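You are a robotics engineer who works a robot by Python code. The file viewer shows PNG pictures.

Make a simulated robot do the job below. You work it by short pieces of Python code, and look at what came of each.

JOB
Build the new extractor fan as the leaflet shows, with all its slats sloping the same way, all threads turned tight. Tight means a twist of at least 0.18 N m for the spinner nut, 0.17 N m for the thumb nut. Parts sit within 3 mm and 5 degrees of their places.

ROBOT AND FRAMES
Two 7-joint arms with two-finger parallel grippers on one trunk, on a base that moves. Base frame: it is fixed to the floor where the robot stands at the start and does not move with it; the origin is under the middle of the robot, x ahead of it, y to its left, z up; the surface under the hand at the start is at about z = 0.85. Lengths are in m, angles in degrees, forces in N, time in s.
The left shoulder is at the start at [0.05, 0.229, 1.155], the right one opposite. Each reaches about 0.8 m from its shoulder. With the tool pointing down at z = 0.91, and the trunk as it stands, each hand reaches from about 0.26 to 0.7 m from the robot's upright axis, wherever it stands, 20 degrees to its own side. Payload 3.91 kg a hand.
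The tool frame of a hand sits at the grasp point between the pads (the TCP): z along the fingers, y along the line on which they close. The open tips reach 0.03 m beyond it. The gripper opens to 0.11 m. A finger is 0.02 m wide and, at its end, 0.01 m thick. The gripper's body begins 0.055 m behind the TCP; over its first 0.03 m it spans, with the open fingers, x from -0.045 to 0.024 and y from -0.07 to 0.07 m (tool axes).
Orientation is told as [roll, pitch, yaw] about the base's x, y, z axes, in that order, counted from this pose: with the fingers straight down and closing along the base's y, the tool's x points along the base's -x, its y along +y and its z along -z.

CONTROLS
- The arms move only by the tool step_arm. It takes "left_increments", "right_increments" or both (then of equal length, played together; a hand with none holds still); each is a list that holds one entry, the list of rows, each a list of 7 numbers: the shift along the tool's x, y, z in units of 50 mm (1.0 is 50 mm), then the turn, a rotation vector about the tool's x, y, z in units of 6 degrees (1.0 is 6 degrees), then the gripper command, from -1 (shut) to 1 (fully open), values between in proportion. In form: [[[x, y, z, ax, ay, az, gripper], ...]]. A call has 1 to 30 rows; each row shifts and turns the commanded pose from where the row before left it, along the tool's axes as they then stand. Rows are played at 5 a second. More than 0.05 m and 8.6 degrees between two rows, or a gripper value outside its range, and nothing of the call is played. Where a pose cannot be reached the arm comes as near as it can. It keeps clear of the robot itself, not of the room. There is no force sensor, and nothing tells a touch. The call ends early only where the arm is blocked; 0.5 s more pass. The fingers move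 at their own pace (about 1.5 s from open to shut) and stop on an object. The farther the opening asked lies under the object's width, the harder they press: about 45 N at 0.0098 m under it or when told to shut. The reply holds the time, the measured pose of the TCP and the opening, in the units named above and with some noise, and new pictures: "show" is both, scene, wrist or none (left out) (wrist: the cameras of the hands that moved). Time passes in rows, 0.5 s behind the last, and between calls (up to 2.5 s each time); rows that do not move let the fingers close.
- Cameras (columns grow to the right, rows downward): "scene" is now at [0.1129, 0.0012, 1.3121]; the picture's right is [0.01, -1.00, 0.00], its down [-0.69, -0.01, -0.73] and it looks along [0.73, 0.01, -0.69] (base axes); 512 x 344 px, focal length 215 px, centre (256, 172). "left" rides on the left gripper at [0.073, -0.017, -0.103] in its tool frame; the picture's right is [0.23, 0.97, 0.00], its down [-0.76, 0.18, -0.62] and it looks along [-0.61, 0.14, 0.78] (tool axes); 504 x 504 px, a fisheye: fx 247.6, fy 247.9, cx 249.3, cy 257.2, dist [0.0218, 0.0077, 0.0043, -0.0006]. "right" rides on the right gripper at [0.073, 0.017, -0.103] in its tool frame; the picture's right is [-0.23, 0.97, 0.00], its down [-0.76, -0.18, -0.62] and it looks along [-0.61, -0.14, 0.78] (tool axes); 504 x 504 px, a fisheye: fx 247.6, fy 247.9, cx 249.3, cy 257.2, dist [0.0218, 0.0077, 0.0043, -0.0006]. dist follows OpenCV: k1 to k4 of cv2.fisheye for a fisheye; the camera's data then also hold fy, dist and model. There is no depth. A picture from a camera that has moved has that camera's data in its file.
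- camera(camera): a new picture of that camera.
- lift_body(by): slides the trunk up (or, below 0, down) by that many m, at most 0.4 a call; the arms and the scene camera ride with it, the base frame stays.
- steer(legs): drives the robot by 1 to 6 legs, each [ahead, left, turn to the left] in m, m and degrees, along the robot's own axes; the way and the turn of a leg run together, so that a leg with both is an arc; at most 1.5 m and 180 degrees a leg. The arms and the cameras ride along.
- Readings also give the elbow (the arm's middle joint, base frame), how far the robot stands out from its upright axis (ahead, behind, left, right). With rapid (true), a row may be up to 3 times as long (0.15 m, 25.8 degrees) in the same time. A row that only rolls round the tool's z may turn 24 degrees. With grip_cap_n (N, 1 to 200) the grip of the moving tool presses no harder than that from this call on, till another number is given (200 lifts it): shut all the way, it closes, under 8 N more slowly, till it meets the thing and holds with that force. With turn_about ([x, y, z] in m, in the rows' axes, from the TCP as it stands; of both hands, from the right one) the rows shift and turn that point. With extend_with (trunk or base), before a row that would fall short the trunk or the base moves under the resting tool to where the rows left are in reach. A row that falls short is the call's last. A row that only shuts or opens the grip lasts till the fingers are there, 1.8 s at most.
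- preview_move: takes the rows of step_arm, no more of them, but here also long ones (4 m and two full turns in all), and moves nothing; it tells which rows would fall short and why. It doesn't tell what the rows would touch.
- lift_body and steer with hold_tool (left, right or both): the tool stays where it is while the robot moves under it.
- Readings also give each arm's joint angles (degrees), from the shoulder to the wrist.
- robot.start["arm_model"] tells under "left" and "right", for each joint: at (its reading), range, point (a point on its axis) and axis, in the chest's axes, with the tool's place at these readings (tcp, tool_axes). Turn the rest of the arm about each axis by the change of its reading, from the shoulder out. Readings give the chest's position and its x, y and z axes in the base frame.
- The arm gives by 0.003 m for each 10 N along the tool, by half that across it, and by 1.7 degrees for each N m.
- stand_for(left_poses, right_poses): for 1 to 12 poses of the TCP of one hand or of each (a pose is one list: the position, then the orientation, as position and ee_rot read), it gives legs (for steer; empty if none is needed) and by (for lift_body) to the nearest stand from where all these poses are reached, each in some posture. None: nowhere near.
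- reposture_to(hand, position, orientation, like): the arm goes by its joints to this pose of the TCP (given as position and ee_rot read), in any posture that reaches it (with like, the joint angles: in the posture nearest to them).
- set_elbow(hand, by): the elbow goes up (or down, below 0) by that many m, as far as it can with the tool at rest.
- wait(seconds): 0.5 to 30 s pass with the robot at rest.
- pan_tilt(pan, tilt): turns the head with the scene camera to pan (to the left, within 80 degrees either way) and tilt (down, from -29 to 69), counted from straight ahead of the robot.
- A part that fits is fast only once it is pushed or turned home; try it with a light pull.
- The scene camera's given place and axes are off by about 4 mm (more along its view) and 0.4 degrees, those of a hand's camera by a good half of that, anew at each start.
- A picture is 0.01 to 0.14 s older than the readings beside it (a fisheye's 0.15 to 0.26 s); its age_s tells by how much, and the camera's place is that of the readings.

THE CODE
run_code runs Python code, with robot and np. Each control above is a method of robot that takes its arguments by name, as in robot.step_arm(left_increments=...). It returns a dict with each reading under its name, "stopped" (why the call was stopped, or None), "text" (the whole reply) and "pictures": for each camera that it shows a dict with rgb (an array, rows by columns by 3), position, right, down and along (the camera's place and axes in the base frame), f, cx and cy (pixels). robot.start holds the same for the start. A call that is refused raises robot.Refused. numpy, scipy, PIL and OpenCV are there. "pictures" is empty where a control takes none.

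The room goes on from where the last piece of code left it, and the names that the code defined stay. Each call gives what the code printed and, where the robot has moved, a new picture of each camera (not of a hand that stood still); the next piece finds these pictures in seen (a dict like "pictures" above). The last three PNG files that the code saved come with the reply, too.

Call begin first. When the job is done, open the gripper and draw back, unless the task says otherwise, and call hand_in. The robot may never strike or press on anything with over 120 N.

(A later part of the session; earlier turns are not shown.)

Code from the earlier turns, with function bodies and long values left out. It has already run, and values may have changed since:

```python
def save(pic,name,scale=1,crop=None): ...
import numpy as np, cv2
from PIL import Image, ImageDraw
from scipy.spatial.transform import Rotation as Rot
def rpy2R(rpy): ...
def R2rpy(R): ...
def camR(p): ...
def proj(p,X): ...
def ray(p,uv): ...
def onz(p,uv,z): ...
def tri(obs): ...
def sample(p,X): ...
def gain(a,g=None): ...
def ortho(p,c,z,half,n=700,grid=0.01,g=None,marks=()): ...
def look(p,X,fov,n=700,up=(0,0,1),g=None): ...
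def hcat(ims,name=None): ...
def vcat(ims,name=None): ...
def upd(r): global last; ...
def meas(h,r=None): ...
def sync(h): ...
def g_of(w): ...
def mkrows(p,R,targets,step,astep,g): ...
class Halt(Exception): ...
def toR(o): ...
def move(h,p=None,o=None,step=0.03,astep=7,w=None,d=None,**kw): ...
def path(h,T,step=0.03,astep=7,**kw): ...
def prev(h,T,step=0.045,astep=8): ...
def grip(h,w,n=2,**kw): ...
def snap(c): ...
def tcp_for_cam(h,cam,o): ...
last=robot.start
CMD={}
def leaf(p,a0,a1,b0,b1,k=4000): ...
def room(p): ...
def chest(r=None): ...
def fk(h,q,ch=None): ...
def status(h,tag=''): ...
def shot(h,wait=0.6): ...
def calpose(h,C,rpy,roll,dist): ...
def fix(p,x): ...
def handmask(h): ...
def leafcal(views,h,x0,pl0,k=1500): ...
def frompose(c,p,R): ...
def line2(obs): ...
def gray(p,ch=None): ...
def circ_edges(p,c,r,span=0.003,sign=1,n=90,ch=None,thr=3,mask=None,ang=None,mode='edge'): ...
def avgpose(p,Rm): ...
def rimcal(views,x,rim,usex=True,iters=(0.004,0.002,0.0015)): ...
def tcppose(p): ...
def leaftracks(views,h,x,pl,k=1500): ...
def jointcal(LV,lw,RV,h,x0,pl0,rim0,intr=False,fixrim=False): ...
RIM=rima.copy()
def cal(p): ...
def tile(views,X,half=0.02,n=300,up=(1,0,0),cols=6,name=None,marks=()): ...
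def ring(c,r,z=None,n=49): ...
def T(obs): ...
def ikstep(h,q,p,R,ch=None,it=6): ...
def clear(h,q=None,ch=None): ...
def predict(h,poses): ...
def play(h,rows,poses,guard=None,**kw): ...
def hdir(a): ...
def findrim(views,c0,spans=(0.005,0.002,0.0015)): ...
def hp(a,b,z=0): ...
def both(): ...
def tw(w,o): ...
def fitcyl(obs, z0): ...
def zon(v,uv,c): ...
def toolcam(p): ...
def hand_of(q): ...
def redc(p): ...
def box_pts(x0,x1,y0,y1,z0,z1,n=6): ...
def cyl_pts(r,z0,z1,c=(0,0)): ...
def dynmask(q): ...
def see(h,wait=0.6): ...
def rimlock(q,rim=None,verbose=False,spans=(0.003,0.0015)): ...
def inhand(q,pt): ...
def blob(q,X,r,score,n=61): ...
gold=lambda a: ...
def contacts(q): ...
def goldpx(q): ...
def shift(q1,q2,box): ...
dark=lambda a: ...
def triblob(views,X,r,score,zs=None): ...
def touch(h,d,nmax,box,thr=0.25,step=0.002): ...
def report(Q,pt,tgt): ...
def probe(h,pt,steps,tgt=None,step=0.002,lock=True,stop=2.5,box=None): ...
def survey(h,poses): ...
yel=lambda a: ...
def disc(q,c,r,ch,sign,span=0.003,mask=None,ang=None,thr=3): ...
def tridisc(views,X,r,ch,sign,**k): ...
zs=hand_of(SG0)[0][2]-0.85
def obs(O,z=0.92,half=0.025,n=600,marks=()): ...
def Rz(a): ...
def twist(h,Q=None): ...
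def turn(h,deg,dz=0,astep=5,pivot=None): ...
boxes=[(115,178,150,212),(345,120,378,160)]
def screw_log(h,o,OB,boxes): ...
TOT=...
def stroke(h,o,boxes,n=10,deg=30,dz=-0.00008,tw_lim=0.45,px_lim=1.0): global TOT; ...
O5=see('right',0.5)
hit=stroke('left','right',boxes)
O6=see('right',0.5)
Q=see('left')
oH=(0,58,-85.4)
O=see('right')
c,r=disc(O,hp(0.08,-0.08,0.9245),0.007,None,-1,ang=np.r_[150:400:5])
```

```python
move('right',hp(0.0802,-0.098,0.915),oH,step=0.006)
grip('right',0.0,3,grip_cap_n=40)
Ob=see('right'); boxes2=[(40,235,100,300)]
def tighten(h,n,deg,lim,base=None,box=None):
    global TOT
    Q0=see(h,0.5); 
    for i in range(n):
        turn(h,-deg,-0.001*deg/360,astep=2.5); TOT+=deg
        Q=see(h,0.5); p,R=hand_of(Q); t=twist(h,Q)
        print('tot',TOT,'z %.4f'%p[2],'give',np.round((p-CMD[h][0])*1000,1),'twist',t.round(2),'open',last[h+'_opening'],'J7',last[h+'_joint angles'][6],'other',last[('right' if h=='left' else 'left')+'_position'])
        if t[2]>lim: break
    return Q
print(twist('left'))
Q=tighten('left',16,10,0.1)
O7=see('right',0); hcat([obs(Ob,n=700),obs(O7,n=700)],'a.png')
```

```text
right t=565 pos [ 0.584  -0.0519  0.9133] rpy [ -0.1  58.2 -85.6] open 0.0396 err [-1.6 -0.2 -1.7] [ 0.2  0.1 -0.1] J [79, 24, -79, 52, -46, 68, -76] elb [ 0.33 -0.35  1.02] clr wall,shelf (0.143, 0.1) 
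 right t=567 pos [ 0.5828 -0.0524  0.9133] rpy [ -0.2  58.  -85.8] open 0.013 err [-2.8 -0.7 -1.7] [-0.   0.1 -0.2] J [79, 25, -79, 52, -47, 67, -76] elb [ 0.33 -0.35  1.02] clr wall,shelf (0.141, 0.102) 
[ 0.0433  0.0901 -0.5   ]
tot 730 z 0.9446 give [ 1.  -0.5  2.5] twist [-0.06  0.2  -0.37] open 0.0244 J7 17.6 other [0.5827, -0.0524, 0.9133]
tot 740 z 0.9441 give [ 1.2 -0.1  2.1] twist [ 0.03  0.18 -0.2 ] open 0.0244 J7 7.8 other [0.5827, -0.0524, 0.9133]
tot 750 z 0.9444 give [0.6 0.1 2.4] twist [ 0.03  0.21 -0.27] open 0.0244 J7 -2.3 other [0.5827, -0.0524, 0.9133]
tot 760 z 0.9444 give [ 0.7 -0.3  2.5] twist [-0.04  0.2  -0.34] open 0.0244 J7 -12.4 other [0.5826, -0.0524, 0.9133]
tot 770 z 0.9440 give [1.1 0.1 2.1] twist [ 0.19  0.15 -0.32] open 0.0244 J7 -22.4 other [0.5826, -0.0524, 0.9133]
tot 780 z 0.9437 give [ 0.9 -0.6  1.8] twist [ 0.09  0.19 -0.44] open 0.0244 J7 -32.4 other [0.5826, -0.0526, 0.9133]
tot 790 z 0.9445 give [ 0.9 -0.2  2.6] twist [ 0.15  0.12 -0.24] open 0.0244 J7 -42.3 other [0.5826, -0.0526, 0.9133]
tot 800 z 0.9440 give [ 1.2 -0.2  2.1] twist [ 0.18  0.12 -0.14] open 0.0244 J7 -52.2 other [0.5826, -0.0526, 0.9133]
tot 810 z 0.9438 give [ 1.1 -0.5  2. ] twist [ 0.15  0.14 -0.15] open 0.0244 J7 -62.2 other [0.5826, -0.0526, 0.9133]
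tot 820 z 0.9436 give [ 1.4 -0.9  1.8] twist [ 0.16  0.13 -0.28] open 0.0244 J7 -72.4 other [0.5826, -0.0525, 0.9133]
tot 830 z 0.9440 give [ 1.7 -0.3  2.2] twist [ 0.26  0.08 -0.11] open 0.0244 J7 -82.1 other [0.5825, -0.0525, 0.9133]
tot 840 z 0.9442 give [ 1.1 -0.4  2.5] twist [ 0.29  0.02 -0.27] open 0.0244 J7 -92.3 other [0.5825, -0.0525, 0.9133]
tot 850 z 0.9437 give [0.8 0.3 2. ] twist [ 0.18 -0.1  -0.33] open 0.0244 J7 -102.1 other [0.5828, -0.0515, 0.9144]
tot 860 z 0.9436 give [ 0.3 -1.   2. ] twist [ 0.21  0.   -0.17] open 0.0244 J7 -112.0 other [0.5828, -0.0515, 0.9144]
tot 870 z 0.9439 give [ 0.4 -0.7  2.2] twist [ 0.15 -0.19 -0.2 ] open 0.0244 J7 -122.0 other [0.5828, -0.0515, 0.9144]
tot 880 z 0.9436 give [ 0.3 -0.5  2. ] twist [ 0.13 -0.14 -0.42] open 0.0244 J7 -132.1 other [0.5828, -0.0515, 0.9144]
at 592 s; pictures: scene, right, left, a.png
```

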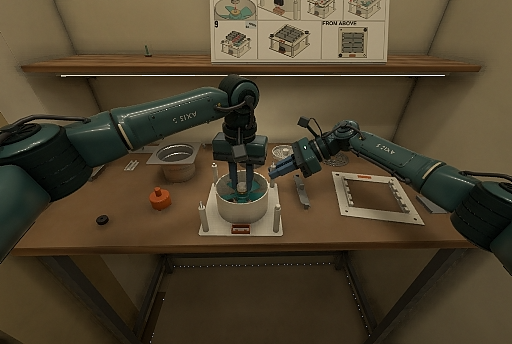

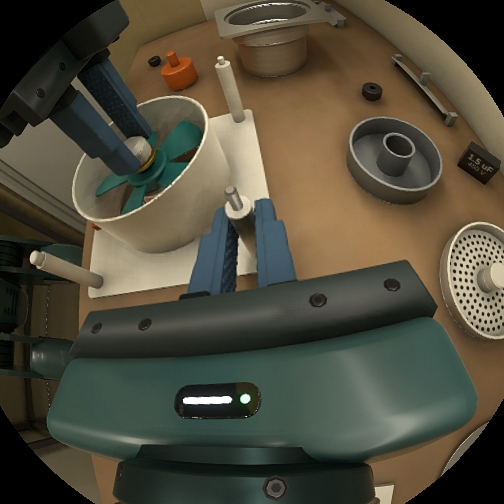

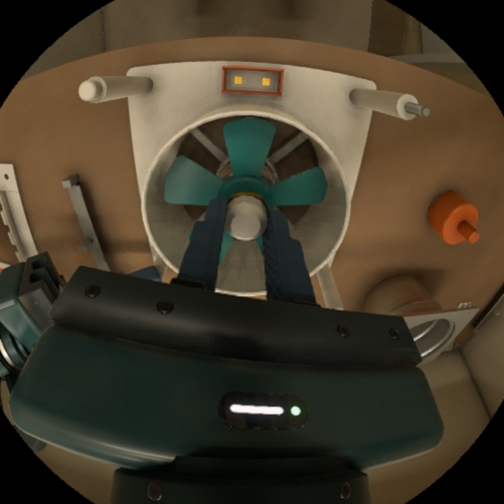

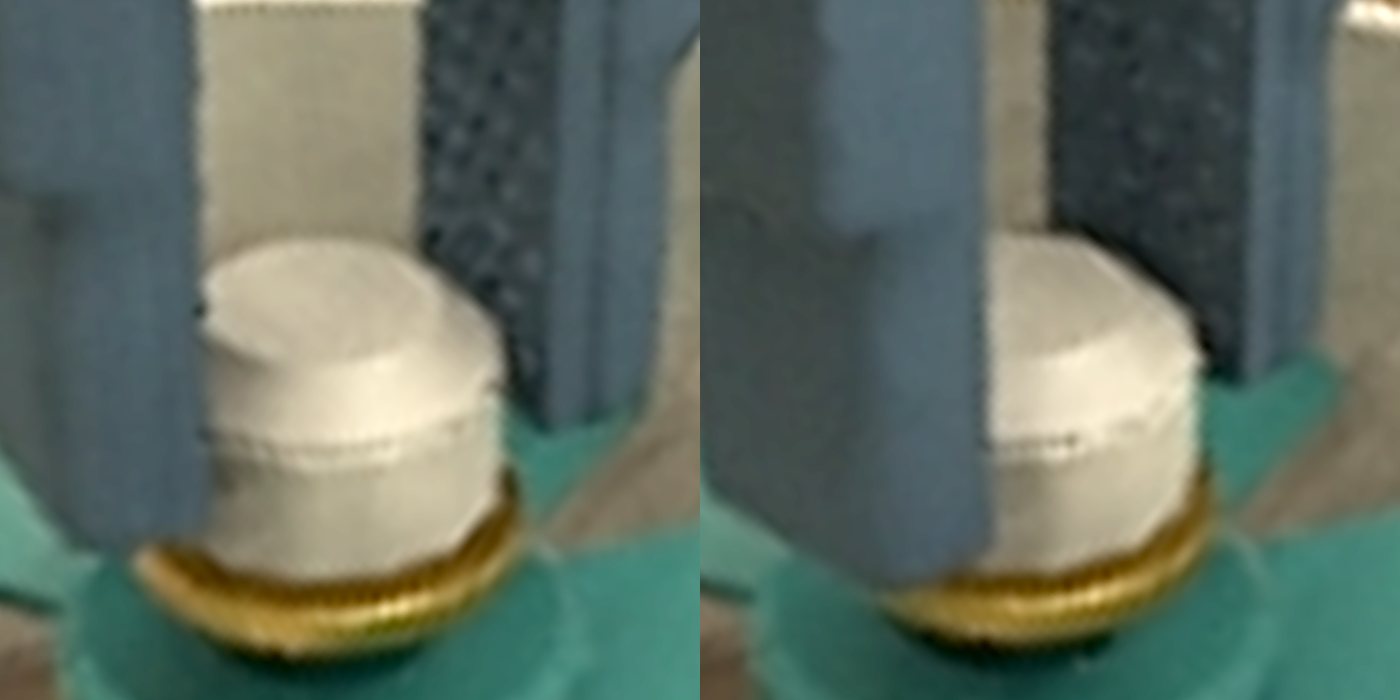

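```python
move('left',d=(0.0005,0,0.0012),step=0.001,quiet=True); grip('left',0.036,2,quiet=True,grip_cap_n=30); turn('left',270,0,astep=8)
Q=see('left'); print('free twist',twist('left',Q),(hand_of(Q)[0]-CMD['left'][0])*1000)
O8=see('right',0)
grip('left',0.012,3,quiet=True); move('left',d=(0,0,-0.0005),step=0.001,quiet=True)
Q=tighten('left',27,10,0.15)
O9=see('right',0); hcat([obs(O8,n=700),obs(O9,n=700)],'a.png')
```

```text
free twist [-0.1044  0.2066 -0.5895] [ 0.4495 -0.9901  3.0486]
tot 890 z 0.9451 give [ 0.9 -0.9  2.8] twist [-0.04  0.23 -0.29] open 0.0246 J7 127.3 other [0.5834, -0.0523, 0.9127]
tot 900 z 0.9453 give [ 0.9 -0.8  3. ] twist [ 0.03  0.27 -0.35] open 0.0246 J7 117.2 other [0.5834, -0.0523, 0.9127]
tot 910 z 0.9454 give [ 0.6 -1.2  3.2] twist [ 0.04  0.29 -0.22] open 0.0246 J7 107.4 other [0.5834, -0.0523, 0.9127]
tot 920 z 0.9449 give [ 0.9 -1.   2.6] twist [ 0.06  0.22 -0.32] open 0.0246 J7 97.4 other [0.5834, -0.0523, 0.9127]
tot 930 z 0.9445 give [ 0.9 -0.9  2.3] twist [ 0.13  0.23 -0.32] open 0.0246 J7 87.4 other [0.5834, -0.0523, 0.9127]
tot 940 z 0.9452 give [ 0.6 -0.9  3.1] twist [ 0.15  0.22 -0.57] open 0.0246 J7 77.1 other [0.5834, -0.0523, 0.9127]
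tot 950 z 0.9449 give [ 0.7 -0.7  2.8] twist [-0.04  0.16 -0.3 ] open 0.0246 J7 67.5 other [0.5834, -0.0523, 0.9127]
tot 960 z 0.9448 give [ 0.9 -1.   2.7] twist [ 0.06  0.17 -0.42] open 0.0246 J7 57.4 other [0.5834, -0.0523, 0.9127]
tot 970 z 0.9442 give [ 0.9 -1.1  2.2] twist [ 0.12  0.22 -0.34] open 0.0246 J7 47.4 other [0.5834, -0.0523, 0.9127]
tot 980 z 0.9446 give [ 1.6 -1.4  2.6] twist [ 0.18  0.28 -0.28] open 0.0246 J7 37.4 other [0.5836, -0.0523, 0.9127]
tot 990 z 0.9451 give [ 1.3 -0.8  3.1] twist [ 0.05  0.19 -0.3 ] open 0.0244 J7 27.4 other [0.5835, -0.0523, 0.9127]
tot 1000 z 0.9446 give [ 1.4 -0.9  2.6] twist [ 0.13  0.2  -0.4 ] open 0.0244 J7 17.3 other [0.5835, -0.0523, 0.9127]
tot 1010 z 0.9447 give [ 1.  -1.7  2.7] twist [ 0.11  0.17 -0.28] open 0.0244 J7 7.5 other [0.5835, -0.0523, 0.9127]
tot 1020 z 0.9447 give [ 1.2 -0.8  2.8] twist [ 0.15  0.16 -0.4 ] open 0.0244 J7 -2.5 other [0.5835, -0.0523, 0.9127]
tot 1030 z 0.9449 give [ 0.8 -1.1  3. ] twist [ 0.2   0.16 -0.66] open 0.0244 J7 -12.8 other [0.5835, -0.0523, 0.9127]
tot 1040 z 0.9445 give [ 0.7 -0.7  2.6] twist [ 0.24  0.05 -0.29] open 0.0244 J7 -22.4 other [0.5835, -0.0523, 0.9127]
tot 1050 z 0.9442 give [ 1.  -0.8  2.3] twist [-0.1   0.03 -0.35] open 0.0244 J7 -32.5 other [0.5835, -0.0523, 0.9127]
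tot 1060 z 0.9449 give [ 1.  -0.8  3.1] twist [-0.09  0.03 -0.45] open 0.0244 J7 -42.6 other [0.5835, -0.0523, 0.9127]
tot 1070 z 0.9448 give [ 1.3 -1.1  3. ] twist [-0.09  0.05 -0.39] open 0.0244 J7 -52.5 other [0.5835, -0.0523, 0.9127]
tot 1080 z 0.9448 give [ 0.7 -0.7  3.1] twist [-0.05  0.07 -0.18] open 0.0244 J7 -62.3 other [0.5835, -0.0523, 0.9127]
tot 1090 z 0.9445 give [ 0.8 -0.3  2.8] twist [-0.06  0.16 -0.28] open 0.0244 J7 -72.5 other [0.5836, -0.0521, 0.9128]
tot 1100 z 0.9449 give [ 1.1 -1.   3.2] twist [ 0.05  0.31 -0.24] open 0.0244 J7 -82.6 other [0.5837, -0.0522, 0.9128]
tot 1110 z 0.9449 give [ 1.4 -1.   3.2] twist [ 0.21  0.31 -0.29] open 0.0244 J7 -92.6 other [0.5838, -0.0523, 0.9128]
tot 1120 z 0.9452 give [ 0.6 -0.6  3.5] twist [ 0.26  0.02 -0.69] open 0.0244 J7 -102.8 other [0.5837, -0.0522, 0.9128]
tot 1130 z 0.9454 give [ 0.9 -0.8  3.7] twist [ 0.22  0.13 -0.21] open 0.0244 J7 -112.4 other [0.5839, -0.0523, 0.9129]
tot 1140 z 0.9453 give [ 0.6 -1.6  3.7] twist [ 0.1   0.23 -0.25] open 0.0244 J7 -122.4 other [0.5839, -0.0526, 0.9129]
tot 1150 z 0.9457 give [ 0.2 -1.1  4.1] twist [ 0.14  0.28 -0.31] open 0.0244 J7 -132.4 other [0.5838, -0.0525, 0.913]
at 648 s; pictures: scene, a.png
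```

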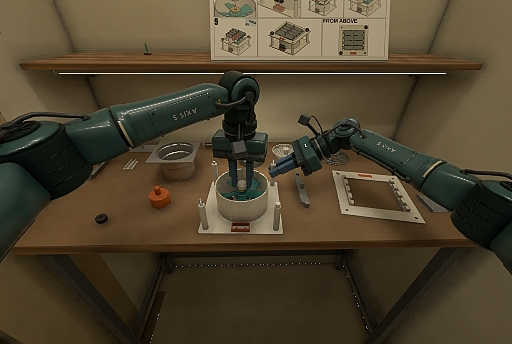

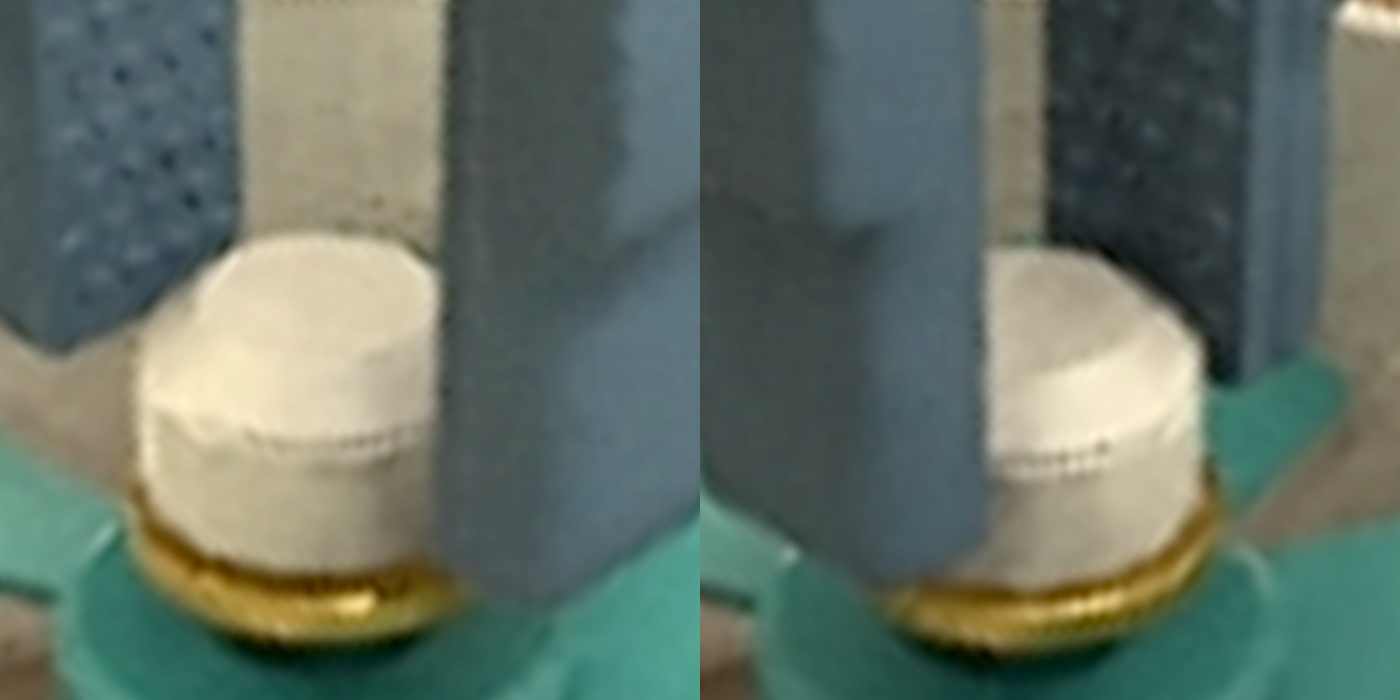

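```python
grip('left',0.036,2,quiet=True); Q=see('left'); print('free',twist('left',Q),(hand_of(Q)[0]-CMD['left'][0])*1000)
turn('left',150,0,astep=8)
Q=see('left'); print('free',twist('left',Q),(hand_of(Q)[0]-CMD['left'][0])*1000)
O10=see('right',0)
def rawcrop(p,box,s=8): return Image.fromarray(gain(p['rgb'][box[1]:box[3],box[0]:box[2]])).resize(((box[2]-box[0])*s,(box[3]-box[1])*s),Image.BICUBIC)
def same(p,ref): 
    q=dict(ref); q['rgb']=p['rgb']; return q
hcat([obs(same(p,O10),n=480,half=0.022) for p in (Ob,O8,O9,O10)],'a.png')
hcat([rawcrop(p,(60,90,240,270),3) for p in (Ob,O8,O10)],'b.png')
print([shift(Ob,p,(20,240,110,300)) for p in (O7,O8,O9,O10)])
```

```text
free [ 0.1374  0.2823 -0.3095] [ 0.2611 -1.1926  3.9669]
free [ 0.0703  0.1137 -0.5608] [ 0.6807 -1.3914  3.5049]
[array([-0.02, -0.3 ], dtype=float32), array([-0.  , -0.04], dtype=float32), array([-0.07, -0.79], dtype=float32), array([ 0.01, -0.28], dtype=float32)]
at 655 s; pictures: scene, left, a.png, b.png
```

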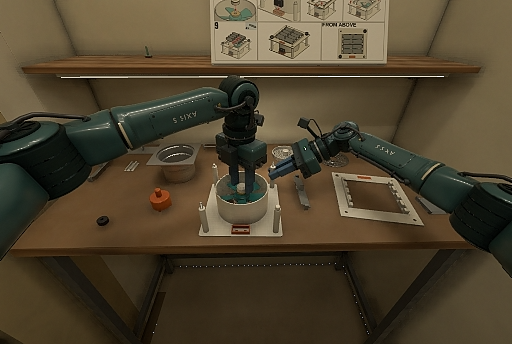

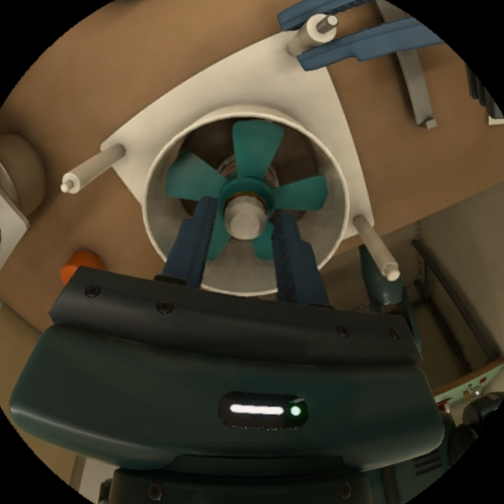

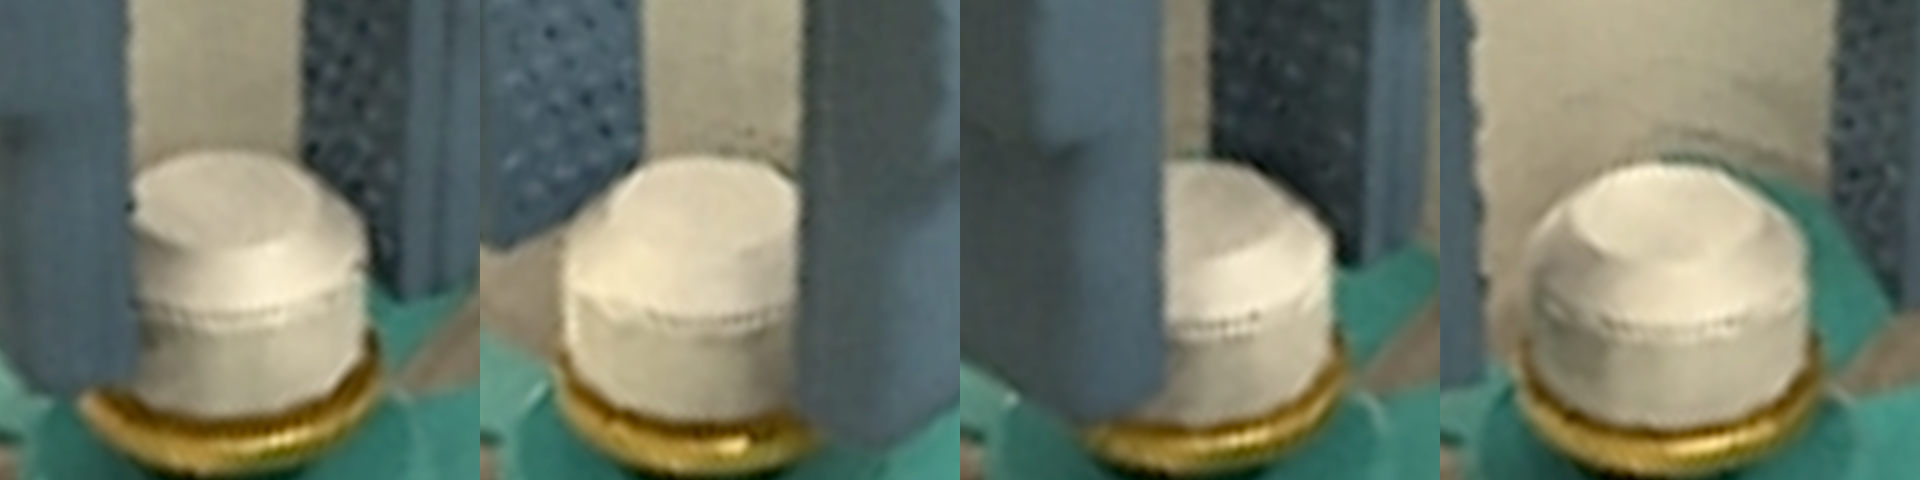

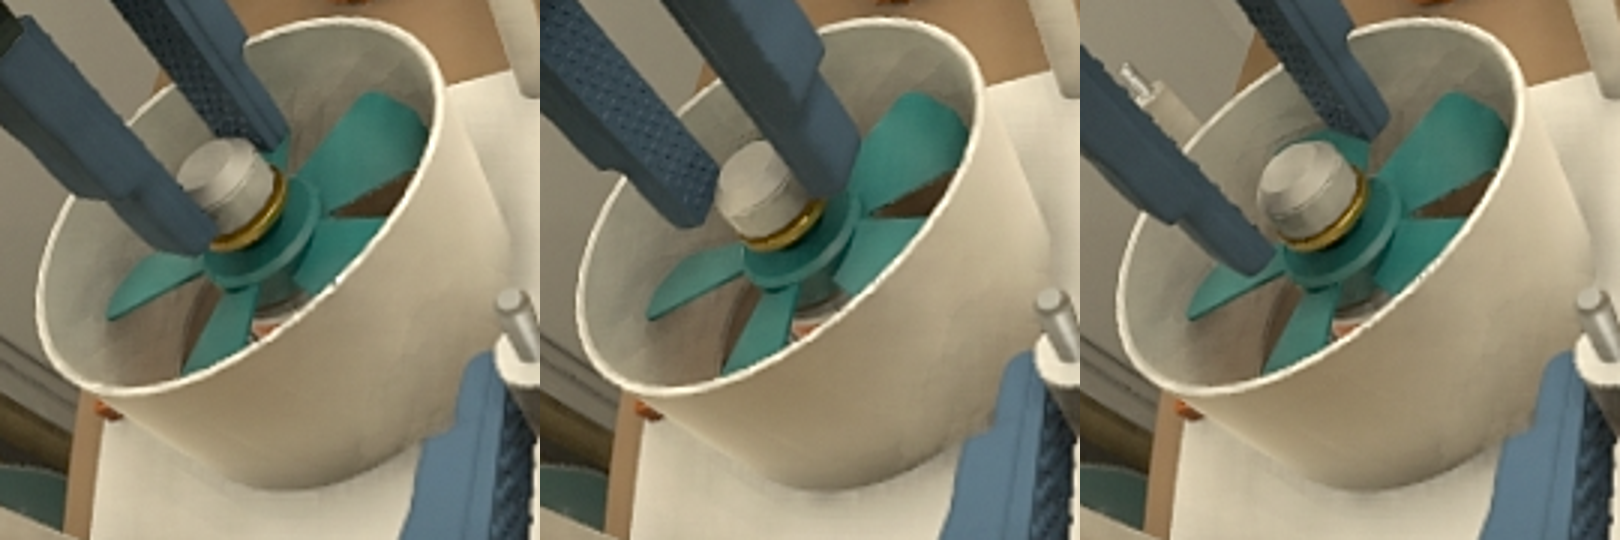

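```python
def resync(h,n=4,da=6):
    """estimate the real aim from several readings while rolling to and fro in free air"""
    E=[]
    for i in range(n):
        turn(h,da if i%2==0 else -da,0); Q=see(h,0.5); E.append(np.r_[hand_of(Q)[0]-CMD[h][0],twist(h,Q)])
    E=np.array(E); m=E.mean(0); print('resync',np.round(m[:3]*1000,1),m[3:].round(2),'sd',E[:,5].std().round(2),E[:,5].round(2))
    CMD[h]=(CMD[h][0]+m[:3],Rot.from_rotvec(np.radians(m[3:])).as_matrix()@CMD[h][1])
turn('left',120,0,astep=8); resync('left')
move('left',d=(0,0,-0.001),step=0.001,quiet=True)
grip('left',0.012,3,quiet=True); move('left',d=(0,0,-0.0008),step=0.001,quiet=True)
def tighten(h,n,deg,lim,w0=None):
    global TOT
    for i in range(n):
        turn(h,-deg,0,astep=2.5); TOT+=deg
        Q=see(h,0.5); p,R=hand_of(Q); t=twist(h,Q)
        print('tot',TOT,'z %.4f'%p[2],'give',np.round((p-CMD[h][0])*1000,1),'twist',t.round(2),'open',last[h+'_opening'],'J7',last[h+'_joint angles'][6],'other',last[('right' if h=='left' else 'left')+'_position'])
        if t[2]>lim: break
    return Q
Q=tighten('left',27,10,0.5)
O11=see('right',0); hcat([obs(same(p,O10),n=600,half=0.022) for p in (O10,O11)],'a.png')
```

```text
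resync [-0.4 -0.5  3.5] [-0.1  -0.2  -0.41] sd 0.24 [-0.46 -0.2  -0.79 -0.2 ]
tot 1160 z 0.9440 give [0.2 0.3 0.8] twist [ 0.1   0.07 -0.06] open 0.0246 J7 127.6 other [0.5837, -0.0522, 0.9127]
tot 1170 z 0.9438 give [0.4 0.1 0.6] twist [0.01 0.   0.12] open 0.0246 J7 117.8 other [0.5837, -0.0522, 0.9127]
tot 1180 z 0.9437 give [ 1.  -0.3  0.5] twist [ 0.08 -0.01 -0.03] open 0.0246 J7 107.6 other [0.5837, -0.0522, 0.9127]
tot 1190 z 0.9440 give [ 0.7 -0.1  0.8] twist [-0.03  0.06  0.09] open 0.0246 J7 97.8 other [0.5837, -0.0522, 0.9127]
tot 1200 z 0.9439 give [0.6 0.3 0.6] twist [0.05 0.07 0.06] open 0.0246 J7 87.6 other [0.5837, -0.0522, 0.9127]
tot 1210 z 0.9434 give [ 0.7 -0.1  0.1] twist [0.03 0.09 0.05] open 0.0246 J7 77.6 other [0.5837, -0.0522, 0.9127]
tot 1220 z 0.9440 give [0.9 0.2 0.7] twist [ 0.11  0.06 -0.07] open 0.0246 J7 67.5 other [0.5837, -0.0522, 0.9127]
tot 1230 z 0.9435 give [ 0.5 -0.   0.2] twist [ 0.13  0.05 -0.04] open 0.0246 J7 57.5 other [0.5837, -0.0522, 0.9127]
tot 1240 z 0.9436 give [0.6 0.5 0.3] twist [-0.02  0.12 -0.11] open 0.0246 J7 47.5 other [0.5837, -0.0522, 0.9127]
tot 1250 z 0.9440 give [ 0.5 -0.4  0.8] twist [0.08 0.02 0.16] open 0.0246 J7 37.6 other [0.5836, -0.0522, 0.9127]
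tot 1260 z 0.9440 give [1.1 0.1 0.8] twist [0.01 0.01 0.1 ] open 0.0246 J7 27.6 other [0.5836, -0.0522, 0.9127]
tot 1270 z 0.9442 give [0.6 0.2 0.9] twist [0.02 0.08 0.03] open 0.0246 J7 17.5 other [0.5836, -0.0522, 0.9127]
tot 1280 z 0.9429 give [ 0.5  0.7 -0.4] twist [ 0.11 -0.01 -0.27] open 0.0246 J7 7.3 other [0.5837, -0.0525, 0.9127]
tot 1290 z 0.9427 give [ 1.  -0.3 -0.6] twist [0.18 0.06 0.08] open 0.0246 J7 -2.4 other [0.5837, -0.0525, 0.9127]
tot 1300 z 0.9428 give [ 0.6  0.5 -0.5] twist [-0.08  0.03 -0.03] open 0.0246 J7 -12.6 other [0.5837, -0.0523, 0.9127]
tot 1310 z 0.9424 give [ 0.1  0.  -0.8] twist [-0.08  0.09 -0.04] open 0.0246 J7 -22.6 other [0.5837, -0.0523, 0.9127]
tot 1320 z 0.9427 give [ 0.3  0.5 -0.5] twist [-0.02  0.12  0.12] open 0.0246 J7 -32.4 other [0.5838, -0.0522, 0.9127]
tot 1330 z 0.9429 give [ 0.6  0.4 -0.3] twist [0.01 0.2  0.19] open 0.0246 J7 -42.3 other [0.5836, -0.052, 0.9127]
tot 1340 z 0.9423 give [ 0.9  0.4 -0.9] twist [-0.01  0.13 -0.  ] open 0.0246 J7 -52.6 other [0.5839, -0.0521, 0.9127]
tot 1350 z 0.9430 give [ 1.5 -0.2 -0.2] twist [-0.12  0.23  0.06] open 0.0246 J7 -62.6 other [0.5839, -0.0522, 0.9127]
tot 1360 z 0.9420 give [ 0.8  0.9 -1.3] twist [-0.04  0.19  0.  ] open 0.0246 J7 -72.6 other [0.5838, -0.0521, 0.9127]
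tot 1370 z 0.9425 give [ 0.7 -0.  -0.7] twist [-0.01  0.14  0.17] open 0.0246 J7 -82.3 other [0.5838, -0.0524, 0.9128]
tot 1380 z 0.9430 give [ 0.3 -0.1 -0.2] twist [ 0.1   0.24 -0.03] open 0.0246 J7 -92.5 other [0.5835, -0.0521, 0.913]
tot 1390 z 0.9433 give [0.6 0.5 0.1] twist [0.21 0.34 0.2 ] open 0.0246 J7 -102.3 other [0.5837, -0.0522, 0.9129]
tot 1400 z 0.9433 give [0.5 0.5 0. ] twist [0.23 0.39 0.02] open 0.0246 J7 -112.5 other [0.5838, -0.0522, 0.9129]
tot 1410 z 0.9439 give [ 1.1 -0.9  0.7] twist [ 0.14  0.39 -0.18] open 0.0246 J7 -122.8 other [0.584, -0.0524, 0.9129]
tot 1420 z 0.9435 give [0.2 0.2 0.2] twist [0.14 0.45 0.14] open 0.0246 J7 -132.4 other [0.5838, -0.0524, 0.9129]
at 708 s; pictures: scene, left, a.png
```

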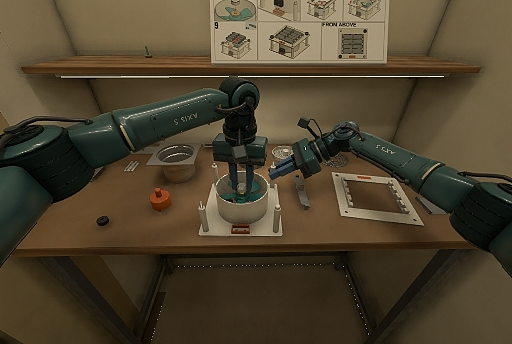

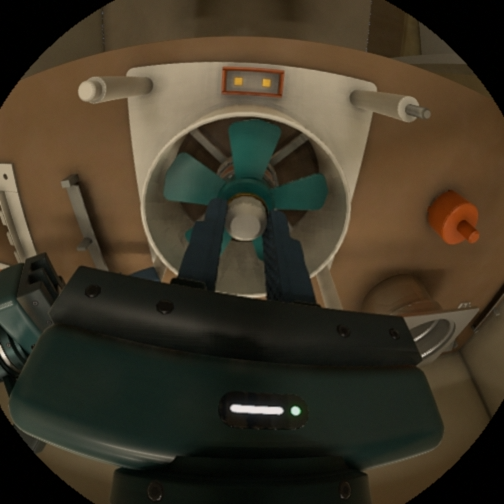

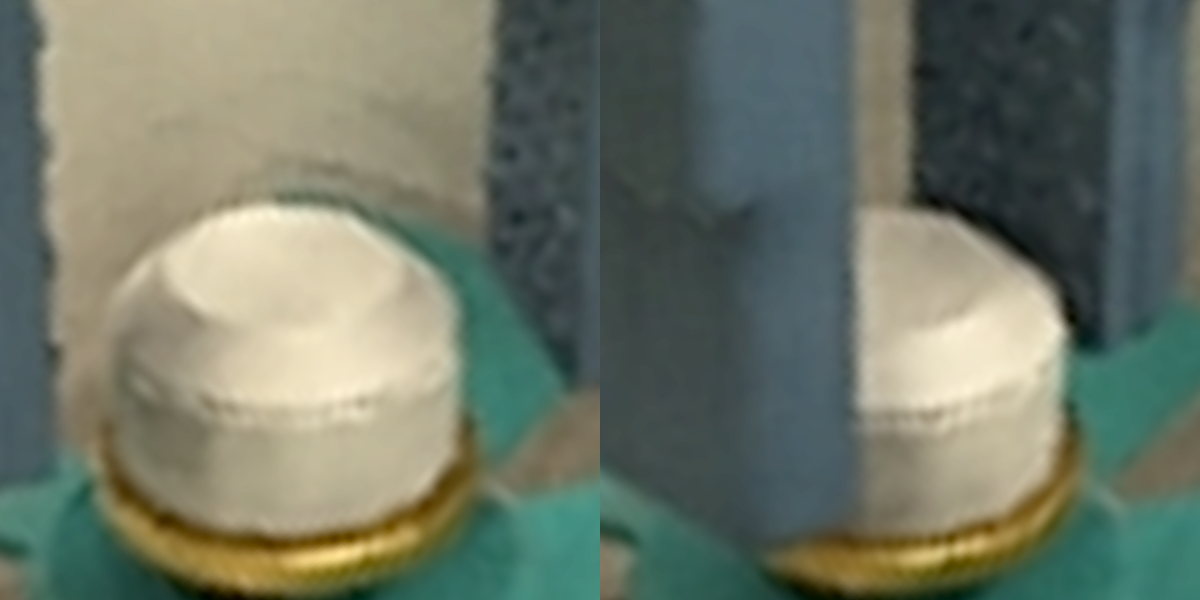

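```python
turn('left',0.01,0)
SL=[see('left')]; SR=[see('right',0)]
for i in range(4):
    turn('left',-5,0,astep=2.5); TOT+=5; SL.append(see('left')); SR.append(see('right',0)); print(twist('left',SL[-1]).round(2),last['left_opening'])
def enh(a):
    g=cv2.cvtColor(np.array(a),cv2.COLOR_RGB2LAB); g[...,0]=cv2.createCLAHE(4,(3,3)).apply(g[...,0]); return Image.fromarray(cv2.cvtColor(g,cv2.COLOR_LAB2RGB))
r1=hcat([enh(obs(same(p,O10),z=0.915,n=380,half=0.019)['rgb']) for p in SR])
r2=hcat([enh(look(toolcam(p),(0,0,zs-0.004),16,380,up=(-1,0,0))['rgb']) for p in SL])
r3=hcat([enh(look(toolcam(p),(0.012,0,zs+0.03),30,380,up=(-1,0,0))['rgb']) for p in SL])
vcat([r1,r2,r3],'a.png')
```

```text
[ 0.08  0.46 -0.18] 0.0246
[0.11 0.34 0.19] 0.0246
[0.13 0.43 0.21] 0.0246
[ 0.16  0.51 -0.12] 0.0246
at 714 s; pictures: scene, left, a.png
```

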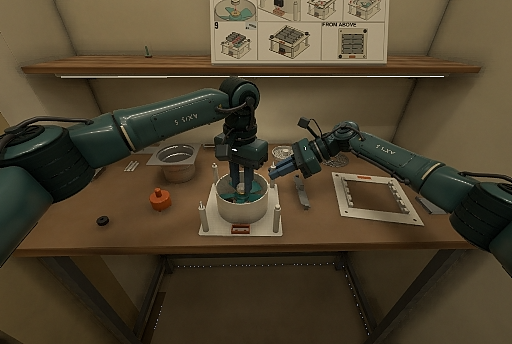

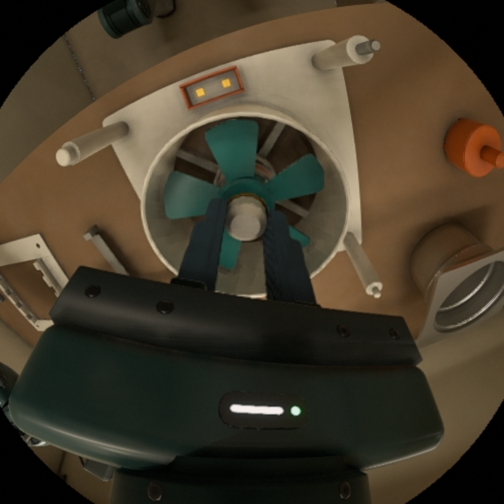

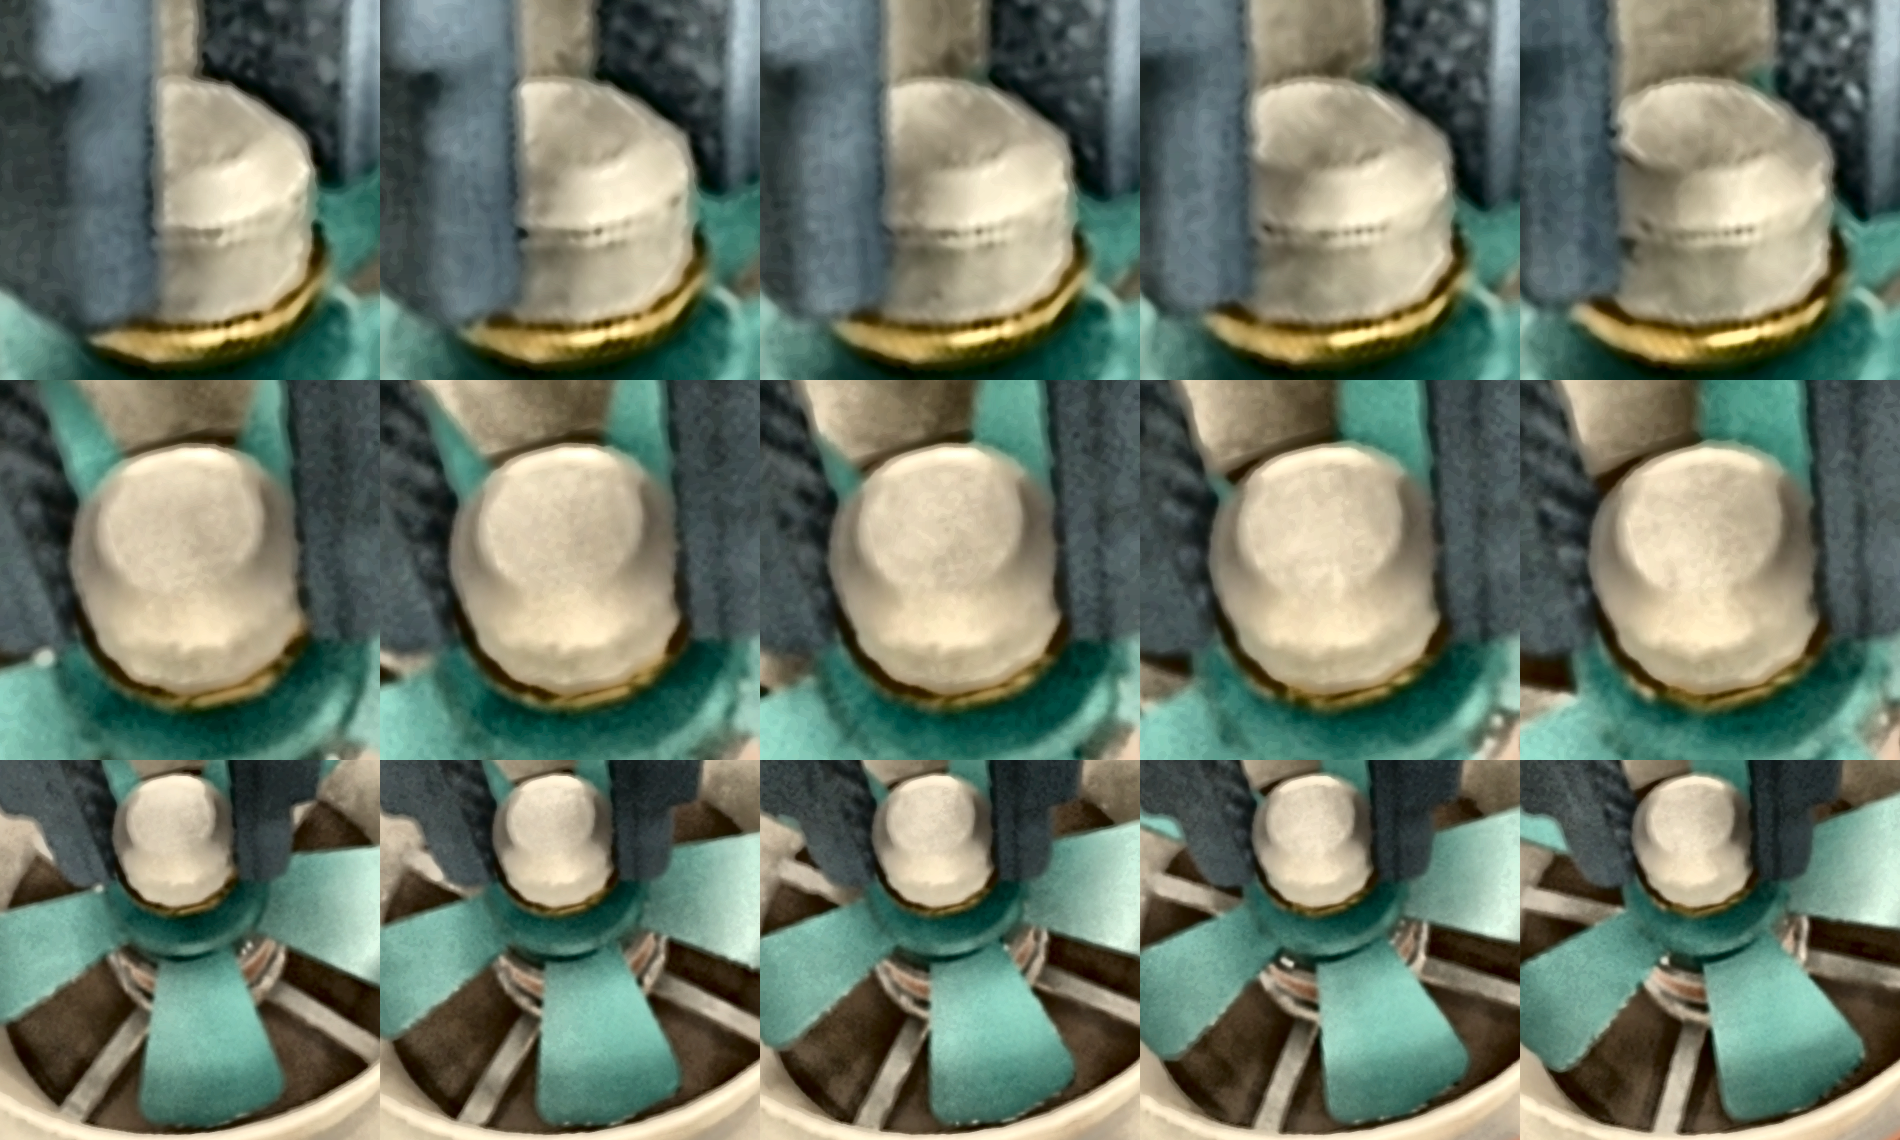

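```python
grip('left',0.036,2,quiet=True); turn('left',170,0,astep=8)
O12=see('right')
def profile(p,ref,xs=(230,370)):
    v=obs(same(p,ref),z=0.915,n=600,half=0.025); a=v['rgb'].astype(float); return v,a
va_,a1=profile(O10,O10); vb_,a2=profile(O12,O10)
def ecc(a,b,box):
    x0,y0,x1,y1=box; W=np.eye(2,3,dtype=np.float32)
    cv2.findTransformECC(a.mean(2)[y0:y1,x0:x1].astype(np.float32),b.mean(2)[y0:y1,x0:x1].astype(np.float32),W,cv2.MOTION_TRANSLATION,(3,80,1e-6),None,5); return W[:,2].round(1)
def levels(a1,a2): print('nut top',ecc(a1,a2,(150,130,420,300)),'nut bottom/washer',ecc(a1,a2,(150,430,420,500)),'washer low/hub',ecc(a1,a2,(100,490,480,595)))
levels(a1,a2); print(shift(O10,O12,(20,240,110,300)),shift(O10,O12,(165,90,220,130)))
hcat([va_,vb_],'a.png')
```

```text
nut top [6.8 5.2] nut bottom/washer [4.  2.4] washer low/hub [3.6 1. ]
[ 0.09 -0.57] [ 0.32 -0.37]
at 721 s; pictures: scene, left, a.png
```

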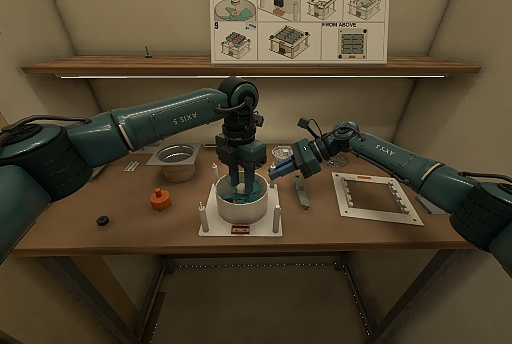

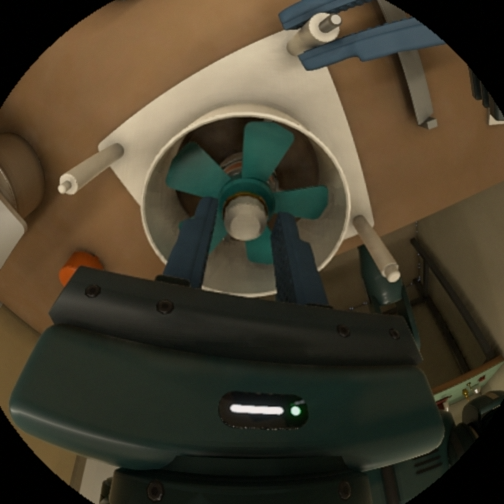

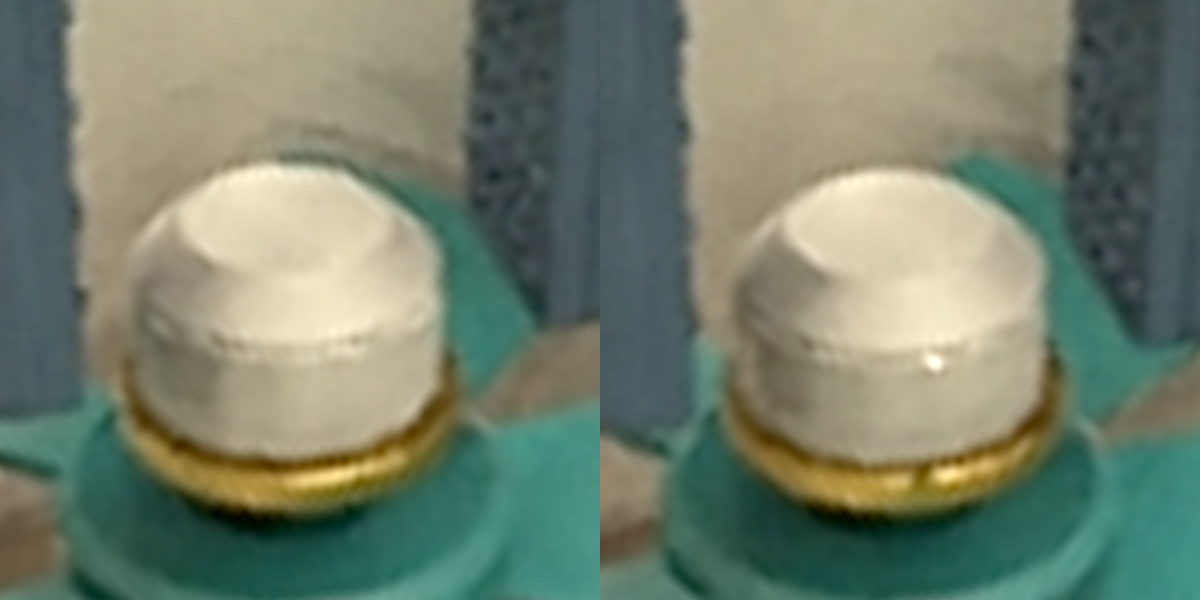

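```python
turn('left',130,0,astep=8); resync('left')
grip('left',0.012,3,quiet=True); move('left',d=(0,0,-0.0012),step=0.0012,quiet=True)
LOG=[]
def tighten(h,n,deg,lim,o=None):
    global TOT
    for i in range(n):
        turn(h,-deg,0,astep=2.5); TOT+=deg
        Q=see(h,0.5); p,R=hand_of(Q); t=twist(h,Q); O=snap('right' if h=='left' else 'left'); LOG.append((TOT,Q,O))
        print(TOT,'give',np.round((p-CMD[h][0])*1000,1),'tw',t.round(2),last[h+'_opening'],last[h+'_joint angles'][6],last[('right' if h=='left' else 'left')+'_position'],shift(LOG[0][2],O,(20,240,110,300)),shift(LOG[0][2],O,(330,110,450,210)))
        if t[2]>lim: break
    return Q
Q=tighten('left',26,5,0.45)
hcat([obs(same(p,O10),z=0.915,n=600) for p in (O12,LOG[-1][2])],'a.png')
```

```text
resync [ 0.9  0.2 -0.1] [-0.05  0.38  0.07] sd 0.06 [ 0.05  0.1  -0.01  0.14]
1445 give [-0.   0.1  0.5] tw [ 0.15  0.05 -0.06] 0.0243 142.1 [0.5835, -0.0522, 0.9127] [ 0. -0.] [-0.  0.]
1450 give [-0.3  0.2  0.3] tw [-0.    0.03  0.12] 0.0243 137.4 [0.5836, -0.0522, 0.9127] [-0.02 -0.03] [-0.23 -0.06]
1455 give [-0.   0.2  0.4] tw [ 0.1   0.08 -0.14] 0.0243 132.1 [0.5836, -0.0522, 0.9127] [-0.03 -0.06] [-0.41 -0.18]
1460 give [-0.1  0.2  0.2] tw [ 0.05  0.11 -0.11] 0.0243 127.0 [0.5837, -0.0522, 0.9127] [ 0.02 -0.11] [-0.49 -0.27]
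1465 give [0.4 0.4 0.4] tw [0.07 0.05 0.26] 0.0243 122.4 [0.5837, -0.0522, 0.9127] [ 0.03 -0.14] [-0.55 -0.3 ]
1470 give [0.4 0.2 0.2] tw [0.1  0.08 0.14] 0.0243 117.4 [0.5837, -0.0522, 0.9127] [ 0.03 -0.27] [-0.67 -0.34]
1475 give [-0.   0.5  0.5] tw [0.04 0.01 0.13] 0.0245 112.4 [0.5836, -0.0521, 0.9127] [ 0.04 -0.35] [-0.5  -0.28]
1480 give [ 0.2 -0.   0.8] tw [ 0.08 -0.05 -0.01] 0.0246 107.3 [0.5837, -0.0521, 0.9127] [ 0.04 -0.41] [-0.54 -0.3 ]
1485 give [-0.3  0.2  0.7] tw [ 0.14 -0.19 -0.03] 0.0246 102.4 [0.5836, -0.0521, 0.9127] [ 0.09 -0.51] [-0.41 -0.21]
1490 give [-0.6  0.4  0.3] tw [ 0.11 -0.1   0.15] 0.0246 97.7 [0.5835, -0.052, 0.9127] [ 0.09 -0.62] [-0.49 -0.26]
1495 give [-0.4 -0.1 -0. ] tw [ 0.17 -0.15  0.16] 0.0246 92.7 [0.5837, -0.0524, 0.9127] [ 0.12 -0.68] [-0.55 -0.44]
1500 give [-0.6 -0.   0.8] tw [ 0.11 -0.17  0.15] 0.0246 87.6 [0.5838, -0.0523, 0.9127] [ 0.11 -0.79] [-0.73 -0.5 ]
1505 give [-0.1  0.2  0. ] tw [ 0.2  -0.22  0.15] 0.0246 82.7 [0.5838, -0.0523, 0.9127] [ 0.15 -0.87] [-0.76 -0.53]
1510 give [-0.1  0.6 -0.1] tw [ 0.22 -0.21  0.13] 0.0246 77.7 [0.5838, -0.0524, 0.9127] [ 0.17 -0.99] [-0.88 -0.59]
1515 give [-0.4 -0.  -0. ] tw [ 0.22 -0.23  0.26] 0.0246 72.8 [0.5839, -0.0524, 0.9127] [ 0.19 -1.19] [-1.02 -0.65]
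1520 give [ 0.1  0.6 -0.1] tw [ 0.28 -0.31  0.07] 0.0248 67.7 [0.5839, -0.0524, 0.9127] [ 0.23 -1.42] [-0.94 -0.62]
1525 give [ 0.3  0.5 -0.2] tw [ 0.11 -0.18  0.18] 0.0248 62.7 [0.584, -0.0527, 0.9127] [ 0.24 -1.64] [-1.2  -0.79]
1530 give [0.3 1.1 0.1] tw [ 0.27 -0.06  0.24] 0.0251 57.7 [0.5839, -0.0527, 0.9127] [ 0.28 -1.65] [-1.11 -0.79]
1535 give [-0.2  0.4 -0.2] tw [ 0.15 -0.07  0.25] 0.0251 52.8 [0.5839, -0.0527, 0.9127] [ 0.28 -1.77] [-0.97 -0.72]
1540 give [-0.3  0.8 -0.2] tw [ 0.07 -0.04  0.17] 0.0251 47.7 [0.5839, -0.0527, 0.9127] [ 0.29 -1.79] [-0.91 -0.71]
1545 give [0.6 0.3 0.3] tw [0.   0.01 0.1 ] 0.025 42.6 [0.5837, -0.0527, 0.9127] [ 0.35 -1.85] [-0.26 -0.46]
1550 give [0.6 0.2 0.7] tw [ 0.22  0.03 -0.11] 0.0245 37.3 [0.5837, -0.0527, 0.9127] [ 0.36 -1.86] [-0.26 -0.43]
1555 give [-0.   0.4  0.4] tw [ 0.11 -0.47  0.32] 0.0245 33.1 [0.5835, -0.0527, 0.9127] [ 0.37 -1.85] [ 0.06 -0.33]
1560 give [0.4 0.8 1.2] tw [ 0.05 -0.1   0.07] 0.0245 27.7 [0.5836, -0.0527, 0.9127] [ 0.36 -1.84] [ 0.06 -0.28]
1565 give [-0.7 -0.1  0.5] tw [ 0.3  -0.18  0.11] 0.025 22.9 [0.5834, -0.0527, 0.9127] [ 0.36 -1.85] [ 0.31 -0.29]
1570 give [ 0.7 -0.4  0.9] tw [-0.   -0.3   0.19] 0.0251 17.8 [0.5835, -0.0526, 0.9127] [ 0.36 -1.78] [ 0.24 -0.23]
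at 762 s; pictures: scene, left, a.png
```

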